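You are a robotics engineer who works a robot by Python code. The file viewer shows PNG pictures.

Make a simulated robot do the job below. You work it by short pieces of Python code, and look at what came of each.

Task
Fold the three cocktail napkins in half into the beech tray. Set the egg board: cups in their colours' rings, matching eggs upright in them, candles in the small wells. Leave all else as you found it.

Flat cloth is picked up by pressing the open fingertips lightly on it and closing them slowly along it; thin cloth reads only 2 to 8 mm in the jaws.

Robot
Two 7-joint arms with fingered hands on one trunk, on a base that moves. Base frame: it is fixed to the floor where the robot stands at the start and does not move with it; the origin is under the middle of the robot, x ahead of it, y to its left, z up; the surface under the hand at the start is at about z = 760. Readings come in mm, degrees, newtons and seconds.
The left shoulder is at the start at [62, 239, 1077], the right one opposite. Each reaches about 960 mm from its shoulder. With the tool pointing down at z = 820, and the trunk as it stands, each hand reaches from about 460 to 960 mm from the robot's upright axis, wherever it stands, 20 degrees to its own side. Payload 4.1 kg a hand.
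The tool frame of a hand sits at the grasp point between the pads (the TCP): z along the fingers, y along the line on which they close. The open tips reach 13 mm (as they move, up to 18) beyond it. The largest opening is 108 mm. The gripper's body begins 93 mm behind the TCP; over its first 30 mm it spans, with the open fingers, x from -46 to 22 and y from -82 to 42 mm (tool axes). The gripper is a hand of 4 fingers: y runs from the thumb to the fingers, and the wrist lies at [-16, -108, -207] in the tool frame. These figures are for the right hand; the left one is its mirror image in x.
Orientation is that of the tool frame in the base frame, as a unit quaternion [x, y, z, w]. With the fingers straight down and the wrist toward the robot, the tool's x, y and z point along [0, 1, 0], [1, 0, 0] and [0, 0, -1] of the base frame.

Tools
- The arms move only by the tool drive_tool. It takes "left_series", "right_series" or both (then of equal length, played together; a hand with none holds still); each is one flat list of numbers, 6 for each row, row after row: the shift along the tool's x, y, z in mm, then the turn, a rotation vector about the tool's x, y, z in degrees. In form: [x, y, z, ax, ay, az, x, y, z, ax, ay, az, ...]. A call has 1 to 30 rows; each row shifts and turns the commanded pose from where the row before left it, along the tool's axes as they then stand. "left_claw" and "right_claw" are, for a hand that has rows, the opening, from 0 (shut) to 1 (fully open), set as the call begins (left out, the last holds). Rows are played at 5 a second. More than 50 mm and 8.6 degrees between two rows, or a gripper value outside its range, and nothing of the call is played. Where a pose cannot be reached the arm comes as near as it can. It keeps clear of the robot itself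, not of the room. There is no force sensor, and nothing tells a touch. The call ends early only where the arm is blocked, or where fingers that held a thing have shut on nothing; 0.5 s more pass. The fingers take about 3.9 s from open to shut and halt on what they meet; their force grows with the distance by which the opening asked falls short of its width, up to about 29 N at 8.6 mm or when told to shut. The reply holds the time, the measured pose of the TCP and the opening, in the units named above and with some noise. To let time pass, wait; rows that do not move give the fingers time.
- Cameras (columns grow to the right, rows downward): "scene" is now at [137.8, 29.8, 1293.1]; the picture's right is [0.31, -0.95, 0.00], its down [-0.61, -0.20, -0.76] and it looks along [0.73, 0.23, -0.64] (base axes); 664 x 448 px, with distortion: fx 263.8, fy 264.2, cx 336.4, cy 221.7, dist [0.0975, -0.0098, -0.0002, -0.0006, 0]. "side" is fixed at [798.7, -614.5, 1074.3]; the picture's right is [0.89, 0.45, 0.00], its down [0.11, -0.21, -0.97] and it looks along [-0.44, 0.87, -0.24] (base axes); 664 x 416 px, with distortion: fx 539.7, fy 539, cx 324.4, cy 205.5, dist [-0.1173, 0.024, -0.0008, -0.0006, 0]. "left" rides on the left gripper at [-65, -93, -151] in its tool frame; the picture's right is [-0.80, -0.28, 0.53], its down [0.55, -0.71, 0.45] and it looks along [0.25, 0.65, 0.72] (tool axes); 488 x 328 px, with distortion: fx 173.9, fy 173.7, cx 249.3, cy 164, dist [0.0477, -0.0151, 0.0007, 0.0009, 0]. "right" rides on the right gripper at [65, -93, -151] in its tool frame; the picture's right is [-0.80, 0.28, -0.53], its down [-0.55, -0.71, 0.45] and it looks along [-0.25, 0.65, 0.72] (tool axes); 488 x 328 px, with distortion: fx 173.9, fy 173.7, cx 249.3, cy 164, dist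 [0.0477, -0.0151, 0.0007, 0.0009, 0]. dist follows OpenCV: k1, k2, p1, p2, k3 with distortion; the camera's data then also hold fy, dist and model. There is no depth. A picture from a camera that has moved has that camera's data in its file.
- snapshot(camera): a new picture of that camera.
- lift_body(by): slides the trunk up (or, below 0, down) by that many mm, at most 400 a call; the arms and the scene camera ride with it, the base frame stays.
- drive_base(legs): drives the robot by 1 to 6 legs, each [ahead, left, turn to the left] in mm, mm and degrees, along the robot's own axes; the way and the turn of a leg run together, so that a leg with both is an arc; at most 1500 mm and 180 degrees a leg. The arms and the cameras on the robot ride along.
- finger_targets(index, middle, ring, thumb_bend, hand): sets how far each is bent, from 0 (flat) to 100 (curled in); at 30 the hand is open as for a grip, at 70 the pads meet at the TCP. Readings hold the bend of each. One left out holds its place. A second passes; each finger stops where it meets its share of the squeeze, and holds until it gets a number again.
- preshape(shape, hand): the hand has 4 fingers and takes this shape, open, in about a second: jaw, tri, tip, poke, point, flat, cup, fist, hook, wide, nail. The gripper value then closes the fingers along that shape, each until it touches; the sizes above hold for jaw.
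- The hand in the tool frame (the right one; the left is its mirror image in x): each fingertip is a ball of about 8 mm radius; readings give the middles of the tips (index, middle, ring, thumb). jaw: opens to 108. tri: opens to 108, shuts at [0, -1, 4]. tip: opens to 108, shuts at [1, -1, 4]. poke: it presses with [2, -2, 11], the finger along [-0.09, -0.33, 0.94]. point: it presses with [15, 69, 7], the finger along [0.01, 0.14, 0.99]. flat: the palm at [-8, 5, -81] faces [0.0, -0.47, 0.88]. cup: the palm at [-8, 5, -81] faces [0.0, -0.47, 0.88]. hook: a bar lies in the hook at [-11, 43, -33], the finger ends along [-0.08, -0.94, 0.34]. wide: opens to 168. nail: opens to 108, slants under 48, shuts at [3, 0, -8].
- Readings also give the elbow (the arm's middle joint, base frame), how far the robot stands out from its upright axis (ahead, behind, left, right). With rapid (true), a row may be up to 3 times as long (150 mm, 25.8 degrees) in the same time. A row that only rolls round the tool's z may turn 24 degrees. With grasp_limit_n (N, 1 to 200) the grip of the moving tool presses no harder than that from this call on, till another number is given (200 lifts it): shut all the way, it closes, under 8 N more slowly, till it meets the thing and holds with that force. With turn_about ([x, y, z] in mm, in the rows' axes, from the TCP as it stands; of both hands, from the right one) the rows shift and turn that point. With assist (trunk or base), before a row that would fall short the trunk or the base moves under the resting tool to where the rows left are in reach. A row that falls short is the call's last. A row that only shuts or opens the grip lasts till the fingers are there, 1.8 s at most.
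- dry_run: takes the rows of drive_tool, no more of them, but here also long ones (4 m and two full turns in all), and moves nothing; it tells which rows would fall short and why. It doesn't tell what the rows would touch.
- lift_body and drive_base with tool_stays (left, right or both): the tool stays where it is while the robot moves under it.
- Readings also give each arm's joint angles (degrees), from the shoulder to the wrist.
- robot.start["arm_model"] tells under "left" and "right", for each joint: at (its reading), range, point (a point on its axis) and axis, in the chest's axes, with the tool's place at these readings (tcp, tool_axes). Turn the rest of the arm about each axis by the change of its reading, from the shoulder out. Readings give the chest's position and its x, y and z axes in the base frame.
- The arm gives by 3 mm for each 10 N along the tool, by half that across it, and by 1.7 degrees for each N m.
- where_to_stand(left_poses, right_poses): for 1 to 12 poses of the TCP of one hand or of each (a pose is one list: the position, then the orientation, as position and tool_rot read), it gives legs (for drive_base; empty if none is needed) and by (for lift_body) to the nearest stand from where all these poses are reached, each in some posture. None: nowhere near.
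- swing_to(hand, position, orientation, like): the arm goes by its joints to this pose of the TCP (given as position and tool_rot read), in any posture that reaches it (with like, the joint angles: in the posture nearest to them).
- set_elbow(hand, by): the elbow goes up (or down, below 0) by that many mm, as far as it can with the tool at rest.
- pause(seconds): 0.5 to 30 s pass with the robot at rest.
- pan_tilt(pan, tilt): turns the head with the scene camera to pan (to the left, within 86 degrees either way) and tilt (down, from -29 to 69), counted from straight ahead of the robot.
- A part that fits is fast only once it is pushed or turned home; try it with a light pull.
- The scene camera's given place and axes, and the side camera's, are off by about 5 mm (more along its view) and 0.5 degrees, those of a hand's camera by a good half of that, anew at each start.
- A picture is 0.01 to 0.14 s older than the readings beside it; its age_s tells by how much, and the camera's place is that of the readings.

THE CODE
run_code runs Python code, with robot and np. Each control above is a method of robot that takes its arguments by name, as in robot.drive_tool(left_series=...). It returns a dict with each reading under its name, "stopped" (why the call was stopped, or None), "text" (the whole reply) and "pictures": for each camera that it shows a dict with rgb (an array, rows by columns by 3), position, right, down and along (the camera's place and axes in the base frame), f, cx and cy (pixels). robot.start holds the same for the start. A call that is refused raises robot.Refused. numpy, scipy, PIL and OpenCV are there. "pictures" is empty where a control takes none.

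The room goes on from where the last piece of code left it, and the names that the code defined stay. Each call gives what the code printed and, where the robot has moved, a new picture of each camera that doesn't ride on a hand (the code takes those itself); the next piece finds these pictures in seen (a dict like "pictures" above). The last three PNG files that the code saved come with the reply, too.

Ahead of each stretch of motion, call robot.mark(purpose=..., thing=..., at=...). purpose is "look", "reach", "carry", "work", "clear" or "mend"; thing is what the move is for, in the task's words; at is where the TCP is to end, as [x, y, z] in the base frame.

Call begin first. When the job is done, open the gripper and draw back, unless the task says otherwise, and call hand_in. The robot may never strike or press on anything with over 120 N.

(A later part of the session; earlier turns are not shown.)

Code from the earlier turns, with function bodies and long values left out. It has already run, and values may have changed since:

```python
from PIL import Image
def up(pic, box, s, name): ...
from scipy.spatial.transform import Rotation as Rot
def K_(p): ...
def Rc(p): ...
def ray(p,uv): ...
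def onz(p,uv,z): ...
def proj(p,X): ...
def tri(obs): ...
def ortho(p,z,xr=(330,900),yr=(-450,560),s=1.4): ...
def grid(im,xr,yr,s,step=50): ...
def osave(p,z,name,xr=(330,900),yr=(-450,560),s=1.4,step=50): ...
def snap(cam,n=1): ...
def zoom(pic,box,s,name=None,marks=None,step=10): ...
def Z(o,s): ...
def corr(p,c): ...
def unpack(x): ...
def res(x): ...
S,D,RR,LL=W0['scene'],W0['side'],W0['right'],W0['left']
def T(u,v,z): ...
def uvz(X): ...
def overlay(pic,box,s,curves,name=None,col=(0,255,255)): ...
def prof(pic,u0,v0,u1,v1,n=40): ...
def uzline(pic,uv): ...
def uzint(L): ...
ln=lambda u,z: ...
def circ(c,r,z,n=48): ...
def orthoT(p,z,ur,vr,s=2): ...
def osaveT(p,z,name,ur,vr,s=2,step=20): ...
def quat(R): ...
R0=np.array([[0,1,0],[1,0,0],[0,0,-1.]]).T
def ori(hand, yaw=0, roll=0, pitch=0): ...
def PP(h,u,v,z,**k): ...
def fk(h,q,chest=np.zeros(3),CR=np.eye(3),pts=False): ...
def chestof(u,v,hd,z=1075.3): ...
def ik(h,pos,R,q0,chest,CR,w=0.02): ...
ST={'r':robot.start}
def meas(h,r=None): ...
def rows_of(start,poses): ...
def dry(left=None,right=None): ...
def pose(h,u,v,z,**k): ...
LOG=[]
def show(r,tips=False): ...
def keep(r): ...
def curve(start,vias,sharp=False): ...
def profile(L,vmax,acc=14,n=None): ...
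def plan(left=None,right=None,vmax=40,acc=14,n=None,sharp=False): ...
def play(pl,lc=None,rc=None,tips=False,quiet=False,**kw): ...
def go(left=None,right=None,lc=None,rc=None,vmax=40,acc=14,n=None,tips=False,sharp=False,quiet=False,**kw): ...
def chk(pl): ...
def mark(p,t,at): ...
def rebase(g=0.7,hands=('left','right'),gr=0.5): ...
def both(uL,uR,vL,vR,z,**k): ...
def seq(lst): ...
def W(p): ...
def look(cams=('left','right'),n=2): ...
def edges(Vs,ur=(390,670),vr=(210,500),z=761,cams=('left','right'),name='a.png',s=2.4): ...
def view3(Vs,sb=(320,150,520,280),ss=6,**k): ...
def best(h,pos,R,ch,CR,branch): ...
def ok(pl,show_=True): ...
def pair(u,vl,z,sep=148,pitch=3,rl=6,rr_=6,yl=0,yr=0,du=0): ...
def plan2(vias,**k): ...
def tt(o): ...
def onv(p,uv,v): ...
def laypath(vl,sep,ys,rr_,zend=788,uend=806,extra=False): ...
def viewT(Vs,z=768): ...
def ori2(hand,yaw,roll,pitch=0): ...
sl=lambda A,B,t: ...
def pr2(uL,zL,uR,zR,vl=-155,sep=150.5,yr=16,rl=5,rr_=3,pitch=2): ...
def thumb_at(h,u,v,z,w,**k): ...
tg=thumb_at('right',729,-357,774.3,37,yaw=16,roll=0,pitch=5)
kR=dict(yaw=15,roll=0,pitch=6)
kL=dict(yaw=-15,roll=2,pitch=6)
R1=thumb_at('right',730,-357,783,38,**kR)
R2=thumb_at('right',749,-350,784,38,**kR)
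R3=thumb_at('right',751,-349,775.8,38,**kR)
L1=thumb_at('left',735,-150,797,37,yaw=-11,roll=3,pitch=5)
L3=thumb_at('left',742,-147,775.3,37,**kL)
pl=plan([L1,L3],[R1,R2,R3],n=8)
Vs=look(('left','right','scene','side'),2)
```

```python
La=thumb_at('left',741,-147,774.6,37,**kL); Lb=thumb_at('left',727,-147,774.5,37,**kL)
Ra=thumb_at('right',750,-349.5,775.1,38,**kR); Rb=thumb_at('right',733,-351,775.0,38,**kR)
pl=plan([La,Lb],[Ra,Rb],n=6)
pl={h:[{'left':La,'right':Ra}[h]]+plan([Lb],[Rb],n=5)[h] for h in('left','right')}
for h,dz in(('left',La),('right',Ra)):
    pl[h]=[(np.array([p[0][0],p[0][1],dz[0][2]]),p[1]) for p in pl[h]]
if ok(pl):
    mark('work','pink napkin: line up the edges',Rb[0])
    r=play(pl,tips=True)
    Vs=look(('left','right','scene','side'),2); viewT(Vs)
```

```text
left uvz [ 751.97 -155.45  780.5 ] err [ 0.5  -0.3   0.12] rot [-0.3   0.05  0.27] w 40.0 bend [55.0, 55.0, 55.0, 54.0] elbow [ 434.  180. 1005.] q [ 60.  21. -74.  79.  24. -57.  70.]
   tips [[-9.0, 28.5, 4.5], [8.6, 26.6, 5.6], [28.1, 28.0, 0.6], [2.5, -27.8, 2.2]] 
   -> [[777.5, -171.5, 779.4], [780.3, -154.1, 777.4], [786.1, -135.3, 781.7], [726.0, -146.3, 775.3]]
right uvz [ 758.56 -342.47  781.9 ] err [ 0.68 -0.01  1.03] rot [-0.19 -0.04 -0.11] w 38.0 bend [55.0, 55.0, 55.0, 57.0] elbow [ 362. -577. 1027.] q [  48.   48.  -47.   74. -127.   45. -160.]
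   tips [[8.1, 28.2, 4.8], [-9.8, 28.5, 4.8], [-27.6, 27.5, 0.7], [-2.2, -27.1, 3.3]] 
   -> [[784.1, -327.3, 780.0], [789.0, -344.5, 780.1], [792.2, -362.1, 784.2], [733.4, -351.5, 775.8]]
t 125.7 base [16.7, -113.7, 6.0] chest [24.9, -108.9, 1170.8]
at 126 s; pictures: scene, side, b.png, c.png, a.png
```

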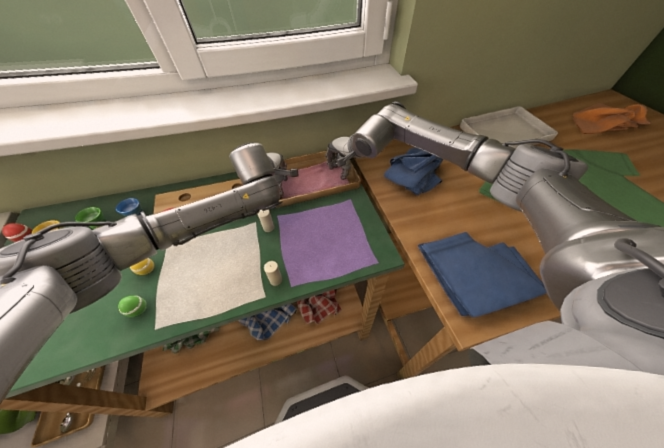

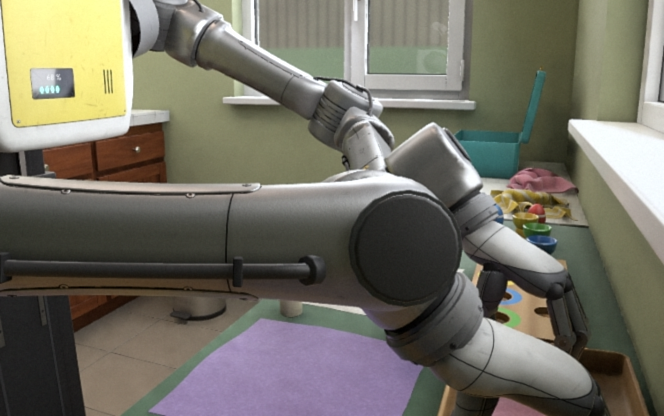

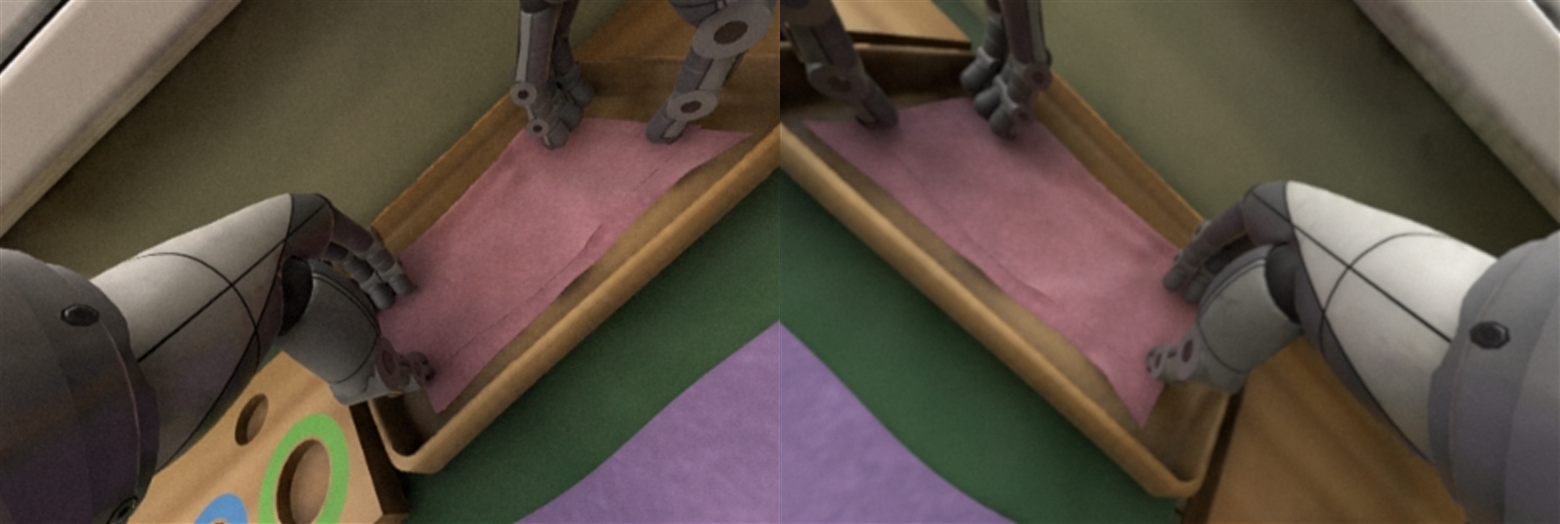

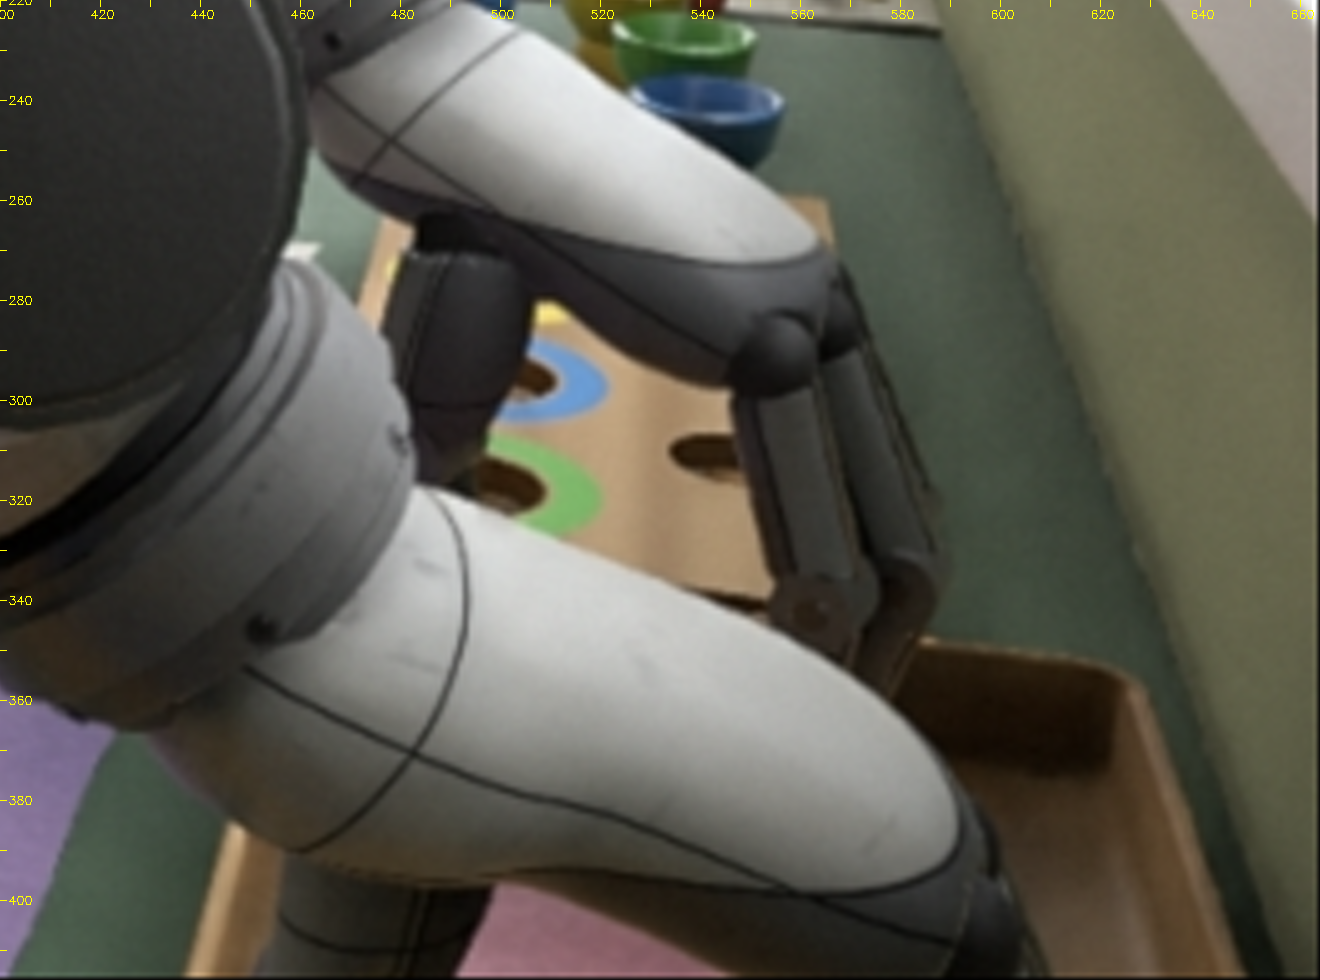

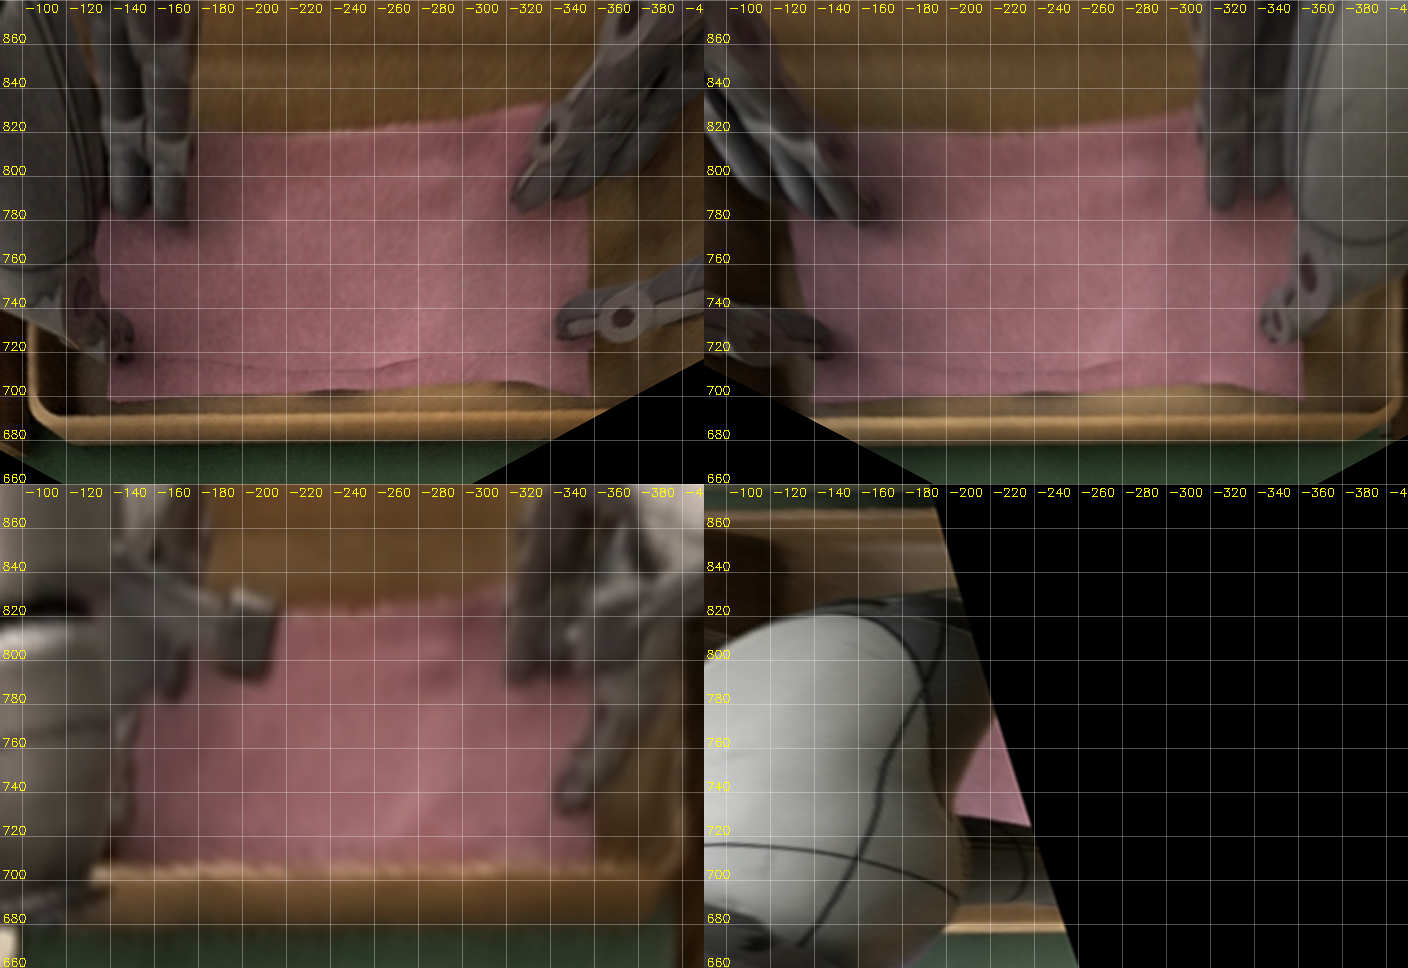

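```python
def angs(h,R):
    sg=1 if h=='right' else -1
    y,x,p=Rot.from_matrix(R@R0.T).as_euler('ZXY',degrees=True); return np.array([y-6,sg*x,-p])
for i,r_ in enumerate(LOG):
    for h in('left','right'):
        p,R=meas(h,r_); q=uvz(p)
        if q[2]<790 and q[0]<650:
            tp=uvz(np.array(r_[h+'_fingertips'])@R.T+p)
            print(i,round(r_['time'],1),h[0],q.round(1),angs(h,R).round(1),'w',r_[h+'_gripper_width'],'z',tp[:,2].round(1),'u',tp[:,0].round(0),r_[h+'_bend'])
print(len(LOG))
```

```text
1 5.4 l [532.9 429.5 773. ] [-0.   6.8  0.9] w 44.8 z [770.3 768.4 770.  769.5] u [563. 563. 563. 503.] [54.0, 54.0, 54.0, 53.0]
1 5.4 r [529.7 279.8 773.7] [0.2 7.2 1. ] w 43.6 z [771.7 769.1 771.4 770. ] u [559. 559. 560. 501.] [54.0, 54.0, 54.0, 54.0]
2 6.1 l [532.3 429.8 773.9] [-0.3  7.   1.8] w 42.0 z [771.8 768.8 771.3 769.9] u [562. 562. 562. 503.] [54.0, 54.0, 54.0, 55.0]
2 6.1 r [528.8 279.9 773.7] [0.4 7.  1.9] w 43.6 z [772.1 770.1 772.  769.6] u [558. 559. 559. 500.] [54.0, 54.0, 54.0, 54.0]
3 8.5 l [533.1 429.2 773.5] [0.3 7.  3.8] w 2.4 z [771.7 768.2 770.5 769.1] u [534. 532. 534. 516.] [71.0, 72.0, 71.0, 62.0]
3 8.5 r [529.4 279.6 773.4] [0.3 7.2 3.9] w 0.4 z [772.2 768.8 769.  770.1] u [526. 531. 529. 514.] [72.0, 72.0, 72.0, 62.0]
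5 16.5 r [529.4 281.1 778.1] [0.  7.1 1.8] w 0.0 z [776.2 771.6 773.8 776.3] u [527. 529. 529. 518.] [71.0, 71.0, 72.0, 66.0]
6 20.0 l [537.  440.5 772.3] [-0.   0.5  1.1] w 87.2 z [769.2 769.3 771.9 768.4] u [589. 587. 588. 487.] [38.0, 38.0, 38.0, 37.0]
6 20.0 r [532.4 280.2 776.5] [0.  7.1 1.8] w 40.8 z [774.6 770.5 773.7 772.7] u [561. 561. 561. 503.] [55.0, 55.0, 55.0, 55.0]
7 21.8 l [537.  440.2 772.1] [-0.   0.5  1. ] w 23.6 z [769.2 768.9 771.9 769.9] u [553. 555. 558. 521.] [65.0, 63.0, 60.0, 61.0]
7 21.8 r [532.5 279.8 776.5] [0.  7.1 1.8] w 40.8 z [774.6 770.5 773.7 772.7] u [561. 561. 561. 503.] [55.0, 55.0, 55.0, 55.0]
8 23.5 l [537.5 440.4 773.2] [-0.   1.   0.1] w 30.4 z [769.3 769.  772.7 769.3] u [560. 560. 561. 513.] [59.0, 59.0, 59.0, 59.0]
8 23.5 r [531.4 279.8 773.6] [-0.1  5.5  1.1] w 41.6 z [771.1 768.8 771.2 770.2] u [560. 559. 560. 502.] [55.0, 55.0, 55.0, 55.0]
9 26.6 l [535.3 438.7 772.1] [0.2 1.  0.9] w 99.2 z [770.  769.1 773.2 769.4] u [594. 592. 593. 479.] [33.0, 33.0, 33.0, 34.0]
9 26.6 r [528.6 282.4 773.3] [-0.   5.2  1. ] w 90.8 z [770.7 768.7 770.9 769.7] u [582. 583. 584. 475.] [36.0, 35.0, 36.0, 37.0]
10 29.4 l [534.4 435.2 773.1] [0.1 2.6 1.2] w 48.8 z [770.6 768.6 772.7 769.3] u [568. 567. 567. 502.] [51.0, 51.0, 51.0, 52.0]
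10 29.4 r [531.8 277.8 773.6] [-0.1  5.4  1.4] w 45.6 z [771.4 769.4 770.8 768.9] u [561. 561. 563. 502.] [53.0, 53.0, 53.0, 53.0]
11 31.6 l [545.9 438.8 787.6] [0.1 2.6 1.1] w 68.0 z [783.6 783.1 787.1 783.5] u [589. 589. 588. 505.] [44.0, 45.0, 45.0, 46.0]
11 31.6 r [532.1 277.8 773.8] [-0.   5.3  1.3] w 45.6 z [771.5 769.6 771.  770.4] u [561. 561. 563. 501.] [53.0, 53.0, 53.0, 53.0]
12 32.6 l [544.7 433.9 773. ] [0.1 3.2 1. ] w 75.2 z [769.7 768.3 772.  768.9] u [588. 588. 588. 501.] [43.0, 44.0, 44.0, 41.0]
12 32.6 r [531.8 277.6 773.8] [-0.   5.3  1.3] w 46.4 z [771.5 769.6 771.  770.4] u [561. 561. 563. 501.] [53.0, 53.0, 53.0, 53.0]
13 36.2 l [539.  433.3 771.8] [0.1 3.2 1. ] w 105.6 z [770.1 768.6 770.6 768.1] u [600. 601. 601. 478.] [30.0, 30.0, 30.0, 31.0]
13 36.2 r [528.6 278.1 773.5] [-0.   5.   1.1] w 75.6 z [770.9 769.1 770.7 768.9] u [574. 576. 576. 483.] [42.0, 41.0, 41.0, 42.0]
15 39.8 l [540.1 438.4 788.1] [0.1 2.7 0.9] w 45.2 z [785.1 783.4 786.  784.5] u [570. 570. 571. 509.] [54.0, 54.0, 53.0, 53.0]
15 39.8 r [532.8 290.3 788.8] [0.1 8.9 1. ] w 43.6 z [786.7 783.9 784.9 784.7] u [562. 562. 563. 503.] [54.0, 54.0, 54.0, 54.0]
16 41.1 l [540.8 438.6 773.1] [0.1 2.6 1.2] w 44.4 z [770.5 768.6 771.2 769.3] u [572. 570. 571. 510.] [53.0, 54.0, 53.0, 54.0]
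16 41.1 r [532.2 291.  774.8] [-0.   9.2  0.5] w 44.0 z [772.5 769.7 770.4 770.9] u [561. 563. 562. 502.] [54.0, 54.0, 54.0, 54.0]
17 43.4 l [541.2 438.  772.1] [0.1 2.7 1.8] w 8.4 z [769.5 767.8 770.9 770. ] u [550. 552. 547. 531.] [70.0, 68.0, 70.0, 67.0]
17 43.4 r [532. 291. 774.] [-0.   9.2  0.3] w 13.6 z [770.1 769.3 768.9 771.2] u [547. 547. 551. 516.] [64.0, 65.0, 62.0, 65.0]
18 44.9 l [546.4 438.2 774.5] [-0.   2.7  4.3] w 21.2 z [772.4 771.9 774.6 768.8] u [565. 565. 564. 525.] [63.0, 63.0, 63.0, 62.0]
18 44.9 r [531.8 291.  775.1] [-0.   9.2  0.4] w 16.0 z [771.2 768.5 771.  772.3] u [547. 549. 549. 516.] [63.0, 63.0, 63.0, 64.0]
19 47.0 l [556.2 438.3 773.6] [-0.   2.5  4.1] w 0.0 z [769.8 768.6 772.3 769.1] u [557. 559. 554. 551.] [70.0, 71.0, 72.0, 70.0]
19 47.0 r [534.5 291.3 775.3] [0.3 8.9 2.4] w 0.0 z [773.  768.6 770.6 771.2] u [536. 539. 536. 526.] [70.0, 71.0, 71.0, 70.0]
44
at 126 s; pictures: none, as the robot has not moved
```

```python
Image.fromarray(np.hstack([osaveT(W(Vs['scene']),761,None,(390,680),(-370,-50),2.4,20),osaveT(W(Vs['side']),761,None,(390,680),(-370,-50),2.4,20)])).save('a.png')
Image.fromarray(np.hstack([osaveT(S,761,None,(390,680),(-370,-50),2.4,20),osaveT(D,761,None,(390,680),(-370,-50),2.4,20)])).save('b.png')
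vias=[(pose('left',751,-156,795,yaw=-14,roll=2,pitch=6),pose('right',757,-342,796,yaw=14,roll=0,pitch=6)),
      (pose('left',715,-160,814,yaw=-11,roll=2.5,pitch=5),pose('right',718,-339,815,yaw=11,roll=1,pitch=5)),
      (pose('left',640,-163,817,yaw=-5,roll=3,pitch=3),pose('right',640,-336,817,yaw=5,roll=2.5,pitch=3)),
      (pose('left',565,-155,808,yaw=-1,roll=3,pitch=1.5),pose('right',563,-327,808,yaw=1,roll=3,pitch=1.5)),
      (pose('left',538,-145,790,roll=3,pitch=1),pose('right',535,-317,790,roll=3,pitch=1))]
pl=plan2(vias,vmax=32,acc=10); print(len(pl['left']),ok(pl))
for h in pl: print(h,[uvz(p[0]).round(0).tolist() for p in pl[h]])
```

```text
11 True
left [[751.0, -155.0, 787.0], [747.0, -157.0, 801.0], [725.0, -159.0, 812.0], [696.0, -161.0, 815.0], [666.0, -163.0, 817.0], [636.0, -163.0, 817.0], [607.0, -161.0, 815.0], [578.0, -157.0, 811.0], [554.0, -152.0, 803.0], [543.0, -147.0, 794.0], [538.0, -145.0, 790.0]]
right [[758.0, -342.0, 788.0], [753.0, -341.0, 802.0], [729.0, -340.0, 813.0], [699.0, -338.0, 816.0], [668.0, -337.0, 817.0], [637.0, -336.0, 817.0], [607.0, -333.0, 815.0], [576.0, -329.0, 811.0], [552.0, -324.0, 803.0], [540.0, -319.0, 794.0], [535.0, -317.0, 790.0]]
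at 126 s; pictures: scene, side, a.png, b.png
```

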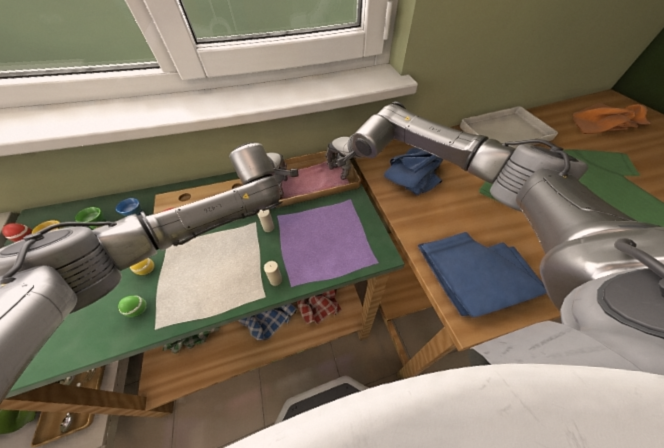

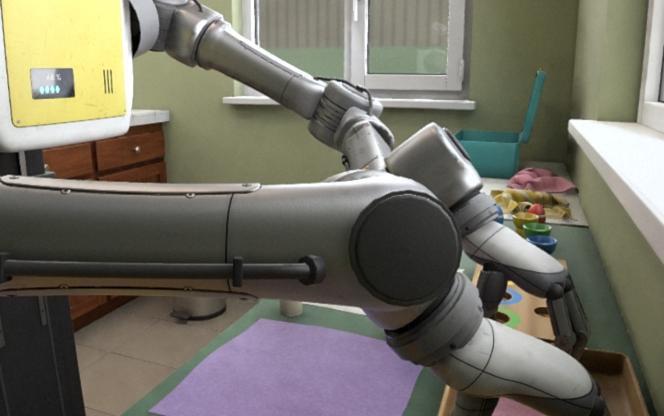

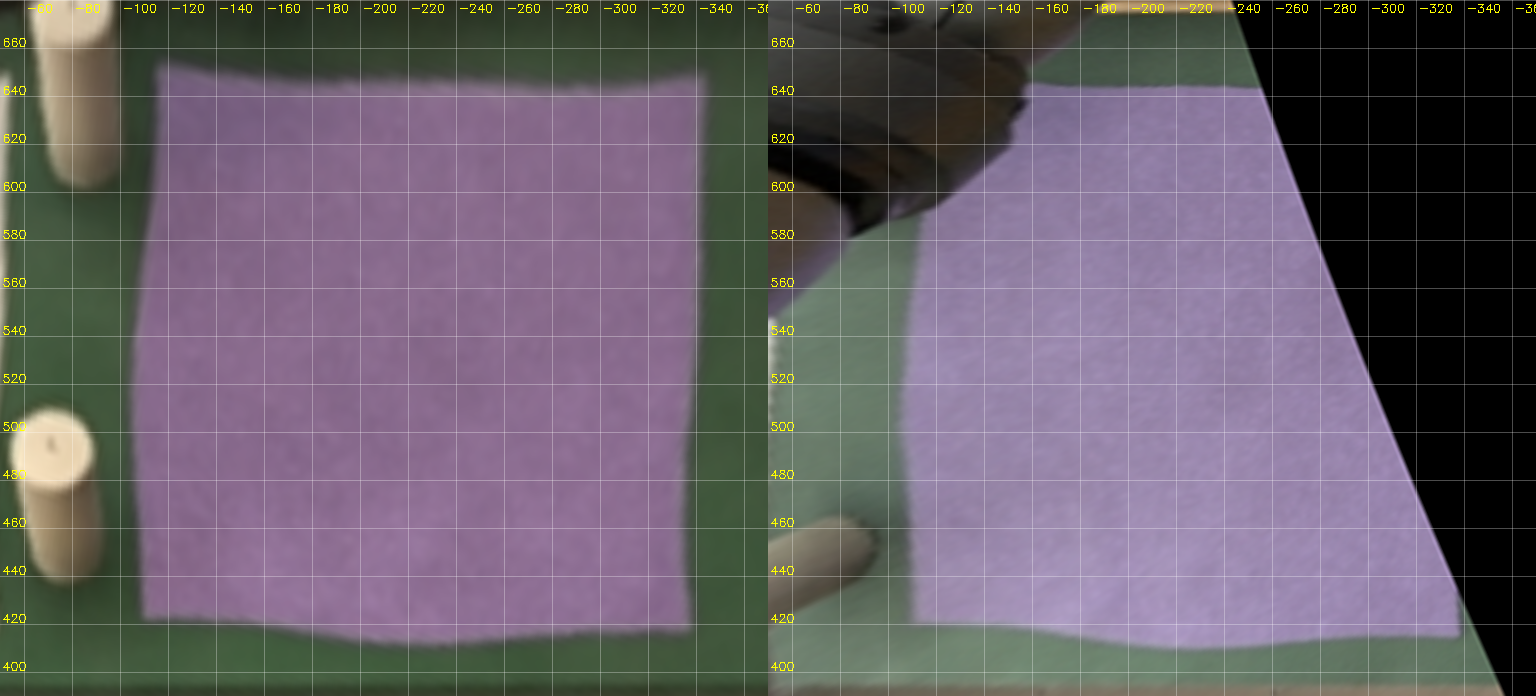

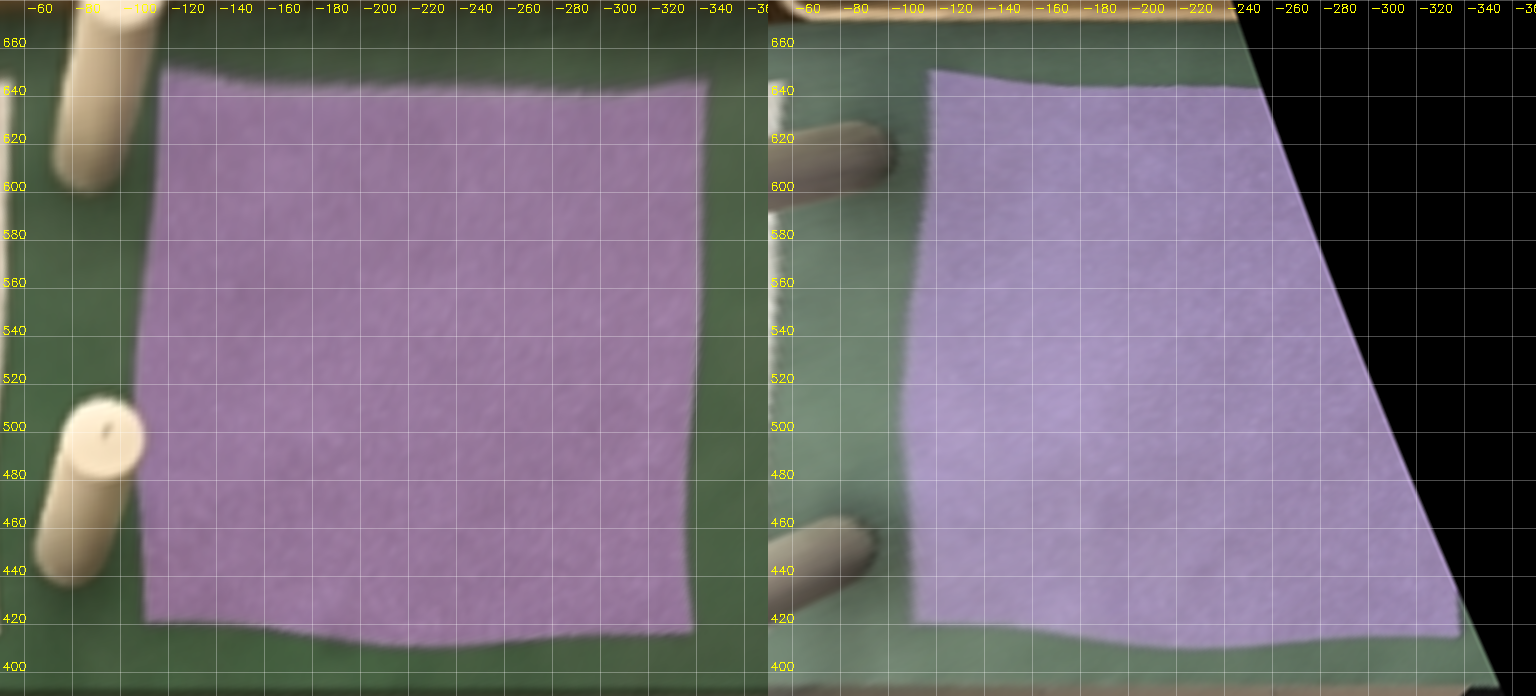

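```python
vias[-1]=(pose('left',537.5,-145,786,roll=3,pitch=1),pose('right',534,-317,786,roll=3,pitch=1))
pl=plan2(vias,vmax=32,acc=10)
if ok(pl):
    mark('reach','purple napkin',vias[-1][1][0])
    r=play(pl,tips=True)
    Vs=look(('left','right','scene','side'),2); view3(Vs,sb=(200,230,520,416),ss=4,ur=(390,680),vr=(-370,-50))
```

```text
left uvz [ 537.83 -145.62  785.7 ] err [ 0.33 -0.62 -0.3 ] rot [ 0.02 -0.14  0.14] w 40.0 bend [55.0, 55.0, 55.0, 55.0] elbow [387. 217. 946.] q [ 49.  24. -78. 116.  13. -95.  95.]
   tips [[-9.0, 28.5, 4.5], [8.6, 26.6, 5.6], [28.1, 28.0, 0.6], [2.5, -27.8, 2.2]] 
   -> [[566.4, -154.7, 782.2], [564.5, -137.2, 780.2], [565.8, -117.5, 784.2], [510.1, -143.3, 782.8]]
right uvz [ 533.68 -316.12  785.8 ] err [-0.32  0.88 -0.2 ] rot [ 0.1  -0.22  0.02] w 38.8 bend [55.0, 55.0, 55.0, 56.0] elbow [ 273. -644. 1012.] q [  33.   58.  -45.  122. -148.   74. -116.]
   tips [[8.1, 28.2, 4.8], [-9.8, 28.5, 4.8], [-27.6, 27.5, 0.7], [-2.2, -28.1, 2.8]] 
   -> [[562.0, -307.8, 782.0], [562.3, -325.7, 781.1], [561.2, -343.7, 784.2], [505.6, -318.1, 782.3]]
t 128.4 base [16.7, -113.7, 6.0] chest [24.0, -109.2, 1171.9]
at 128 s; pictures: scene, side, a.png, b.png, c.png
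```

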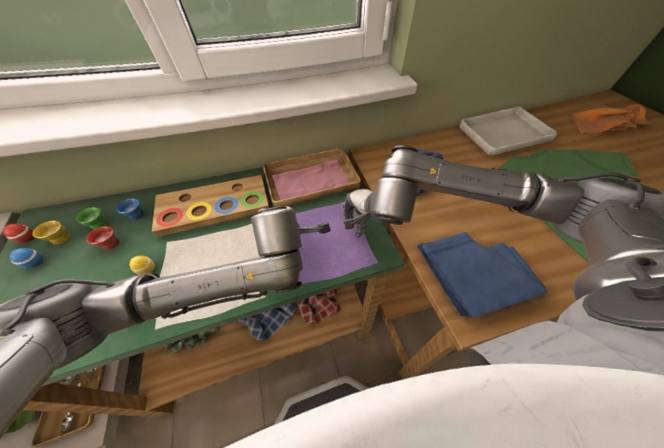

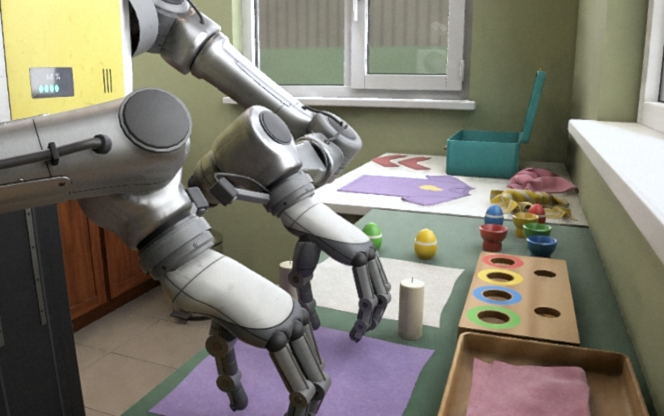

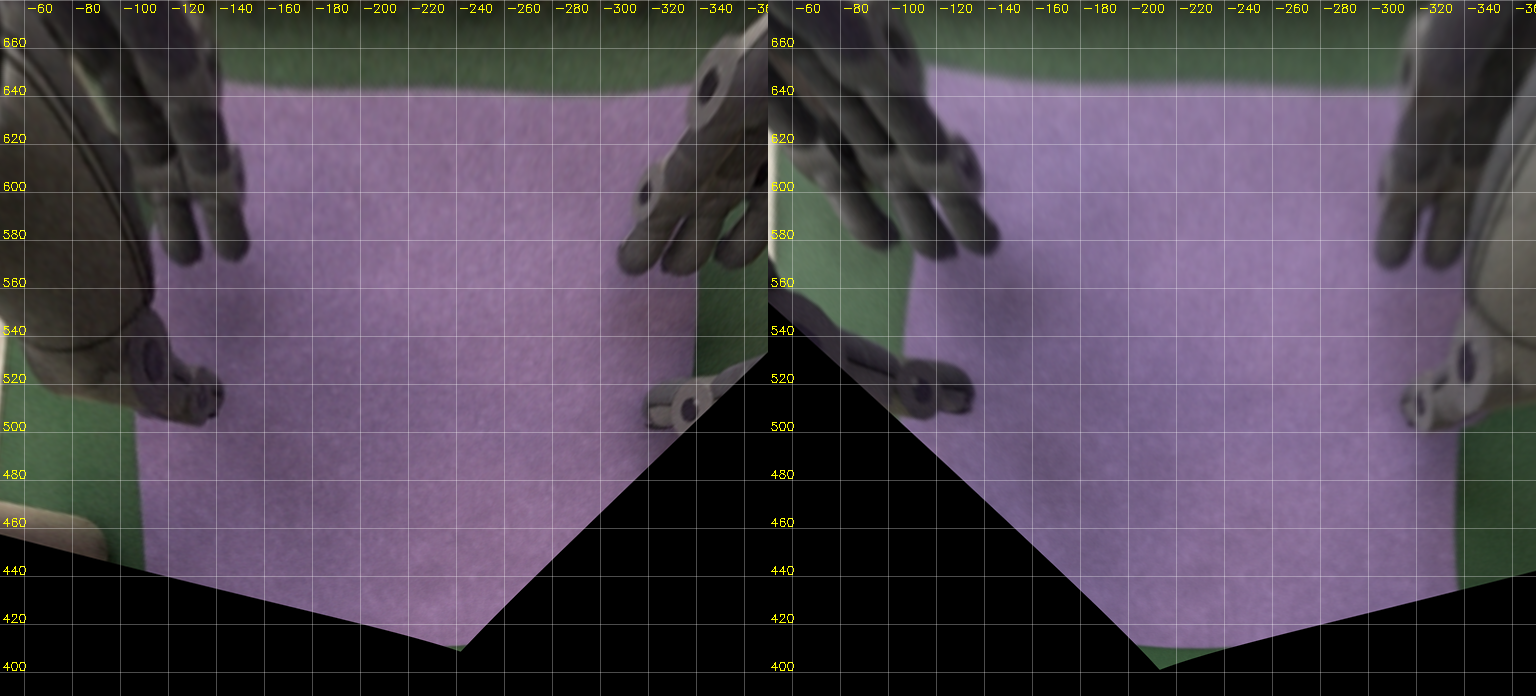

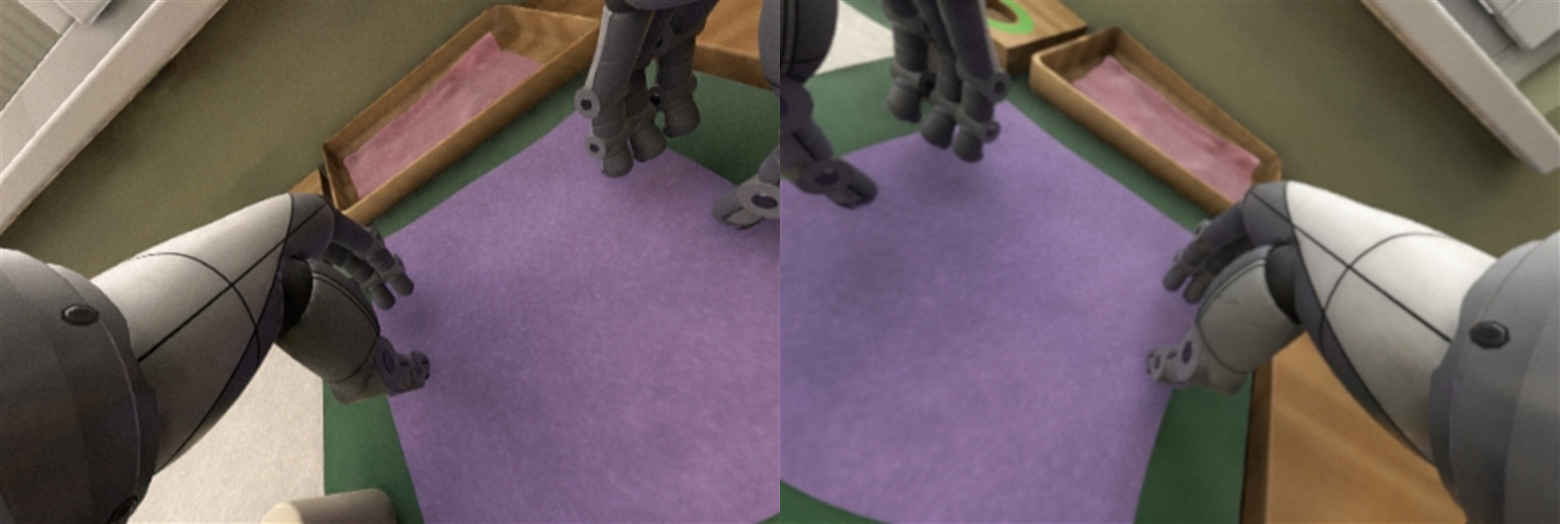

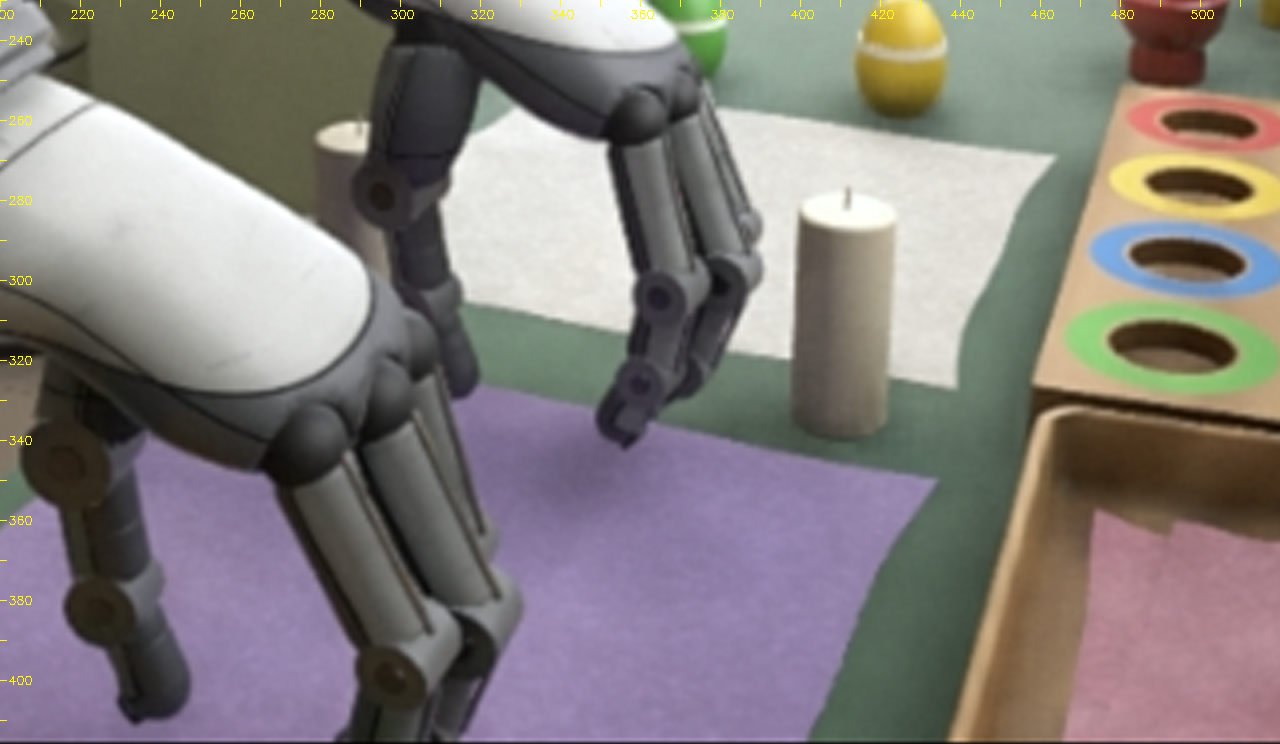

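```python
PL=pose('left',537.2,-144,772.5,roll=3,pitch=2.5); PR=pose('right',534.2,-316.5,772.4,roll=3,pitch=2.5)
pl=plan([PL],[PR],n=5)
if ok(pl):
    mark('reach','purple napkin',PR[0])
    r=play(pl,lc=0.42,rc=0.42,tips=True)
    Vs=look(('left','right','scene','side'),2); view3(Vs,sb=(200,230,520,416),ss=4,ur=(390,680),vr=(-370,-50))
```

```text
left uvz [ 537.52 -144.68  773.3 ] err [ 0.32 -0.68  0.8 ] rot [-0.35  0.4  -0.08] w 44.8 bend [53.0, 53.0, 53.0, 53.0] elbow [380. 219. 940.] q [ 47.  24. -79. 115.  10. -93.  95.]
   tips [[-8.3, 29.5, 4.1], [8.4, 29.6, 4.8], [28.2, 31.2, -0.3], [2.7, -32.2, 2.7]] 
   -> [[567.1, -153.2, 770.8], [567.3, -136.5, 769.1], [568.7, -116.5, 773.1], [505.4, -142.2, 769.3]]
right uvz [ 533.98 -316.15  774.6 ] err [-0.22  0.35  2.2 ] rot [ 0.29  0.06 -0.17] w 44.0 bend [53.0, 53.0, 53.0, 54.0] elbow [ 268. -643. 1005.] q [  31.   58.  -45.  122. -151.   72. -115.]
   tips [[8.8, 31.5, 4.6], [-9.9, 31.1, 3.9], [-28.1, 30.4, 0.3], [-3.3, -30.5, 2.8]] 
   -> [[565.7, -307.3, 771.9], [565.2, -326.0, 771.5], [564.3, -344.3, 774.0], [503.6, -319.1, 770.3]]
t 129.7 base [16.7, -113.7, 6.0] chest [23.3, -109.3, 1172.1]
at 130 s; pictures: scene, side, a.png, b.png, c.png
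```

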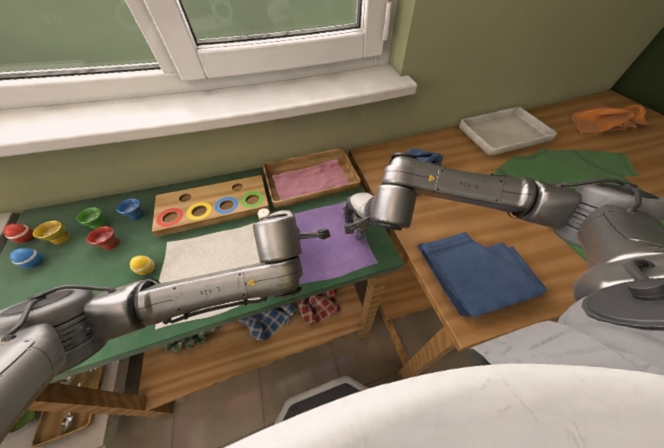

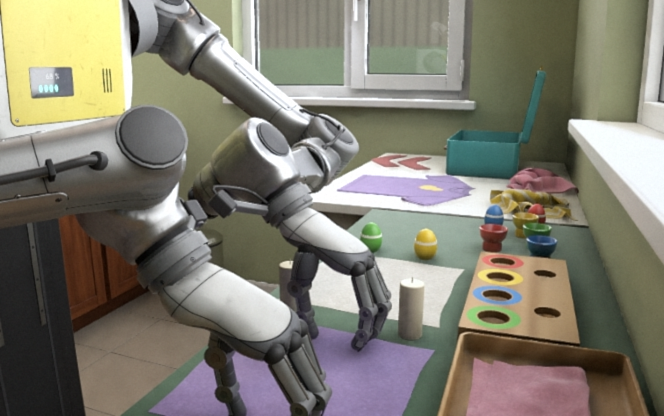

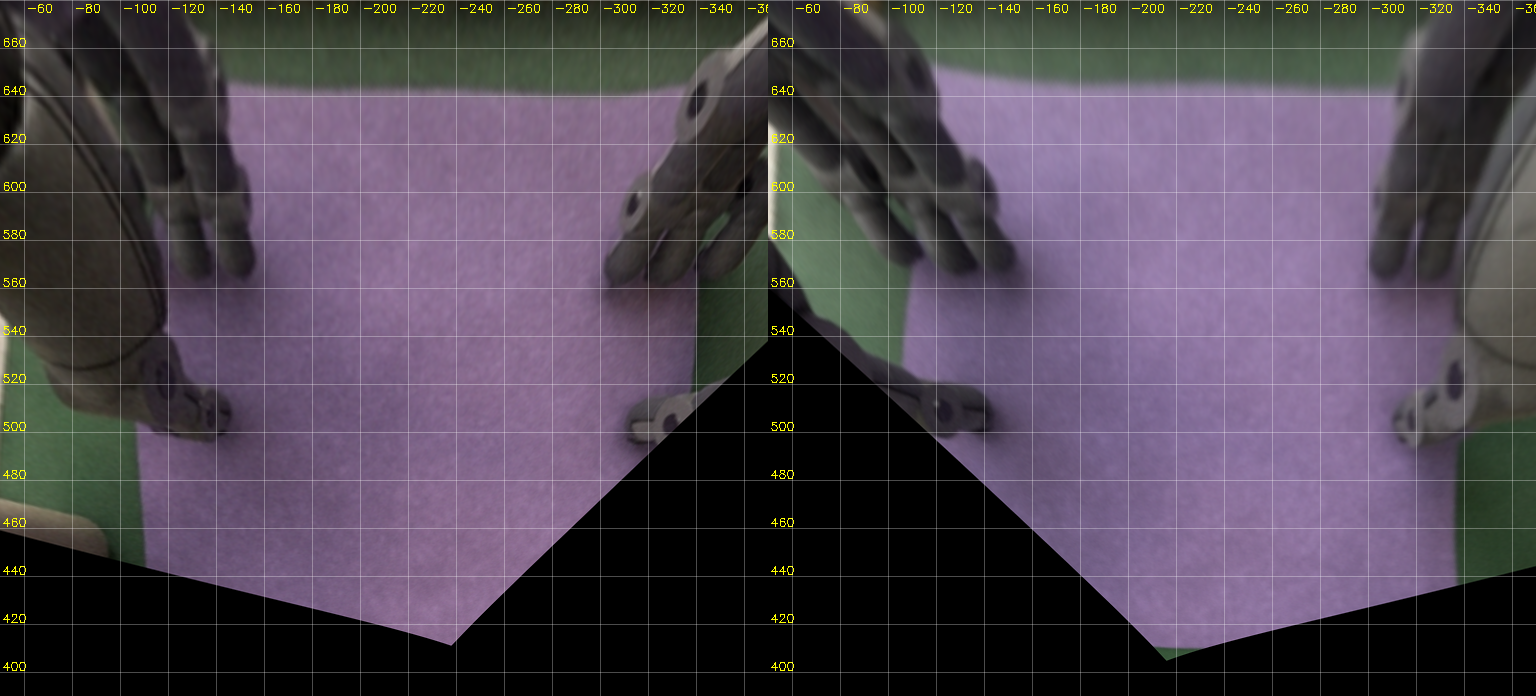

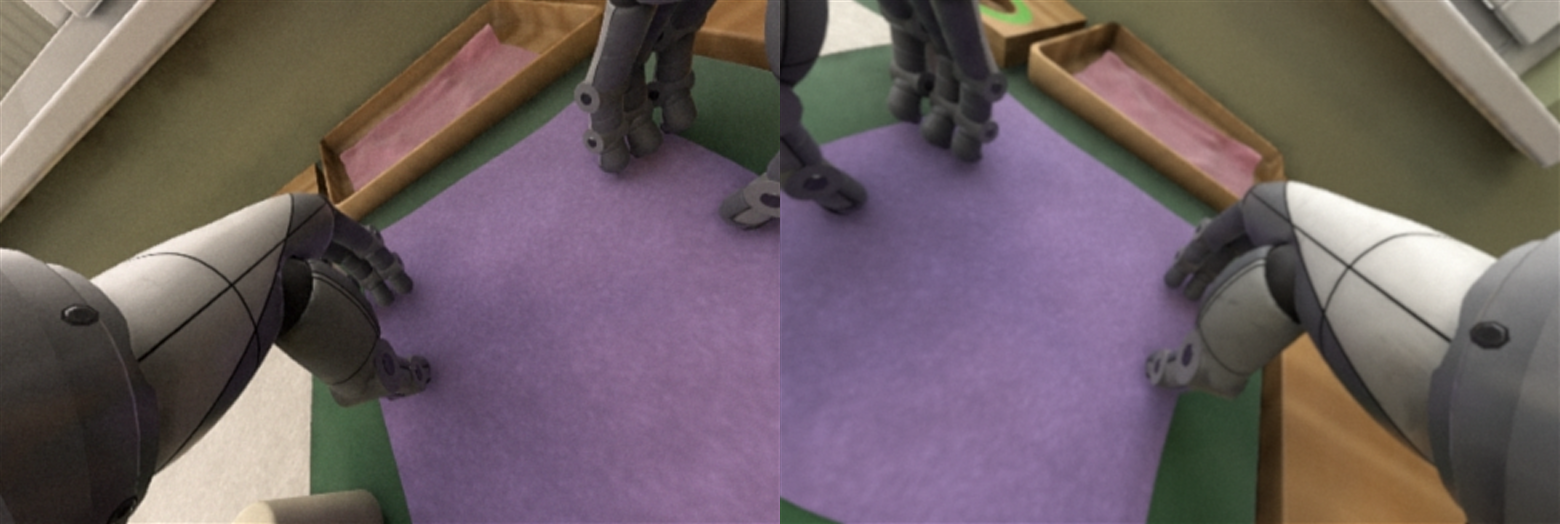

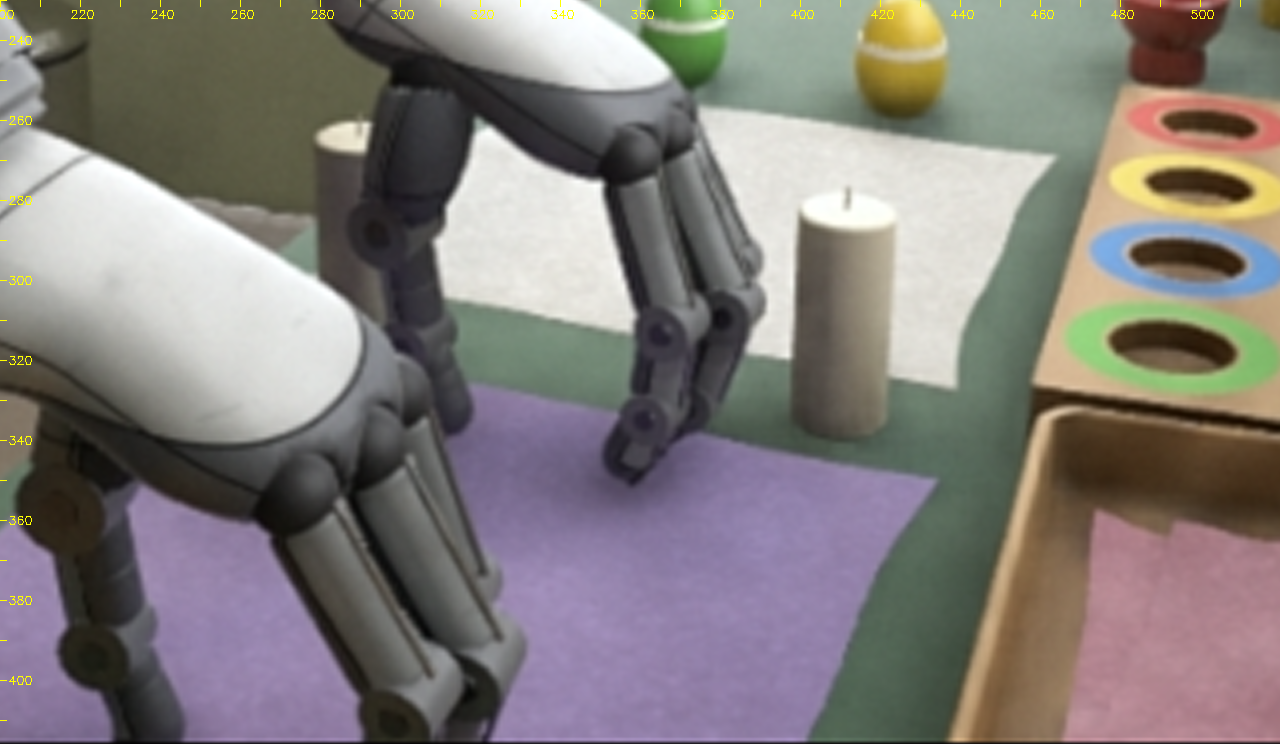

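```python
fr=[0.06,0.22,0.39,0.56,0.73,0.89,1.0]
pl={'left':[pose('left',537.2+16.5*f,-144,772.6,roll=3,pitch=2.5+1.7*f) for f in fr],
    'right':[pose('right',534.2+16.5*f,-316.5,773.7,roll=3,pitch=2.5+1.7*f) for f in fr]}
if ok(pl):
    mark('work','purple napkin: pinch its midline',pl['right'][-1][0])
    r=play(pl,lc=0.13,rc=0.13,tips=True)
    Vs=look(('left','right','scene','side'),2); view3(Vs,sb=(200,230,520,416),ss=4,ur=(390,680),vr=(-370,-50))
```

```text
left uvz [ 553.98 -145.    773.2 ] err [ 0.28 -1.    0.6 ] rot [-0.3   0.15 -0.04] w 13.2 bend [65.0, 65.0, 64.0, 65.0] elbow [382. 218. 942.] q [ 48.  24. -79. 113.   9. -92.  95.]
   tips [[-8.3, 14.2, 5.3], [9.7, 14.1, 4.2], [29.0, 14.6, 1.1], [0.2, -13.6, 2.6]] 
   -> [[568.5, -153.5, 769.4], [568.3, -135.5, 769.5], [568.6, -116.1, 771.5], [540.6, -145.0, 769.6]]
right uvz [ 550.09 -315.93  774.4 ] err [-0.61  0.57  0.7 ] rot [ 0.2   0.14 -0.12] w 14.8 bend [66.0, 65.0, 65.0, 64.0] elbow [ 273. -639. 1004.] q [  32.   57.  -45.  120. -153.   71. -115.]
   tips [[8.9, 14.5, 4.6], [-10.6, 15.4, 4.2], [-29.4, 15.4, 0.7], [0.3, -14.2, 2.8]] 
   -> [[564.9, -306.9, 771.3], [565.7, -326.4, 770.7], [565.4, -345.3, 773.1], [536.1, -315.4, 770.6]]
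t 131.6 base [16.7, -113.7, 6.0] chest [23.6, -109.2, 1172.0]
at 132 s; pictures: scene, side, a.png, b.png, c.png
```

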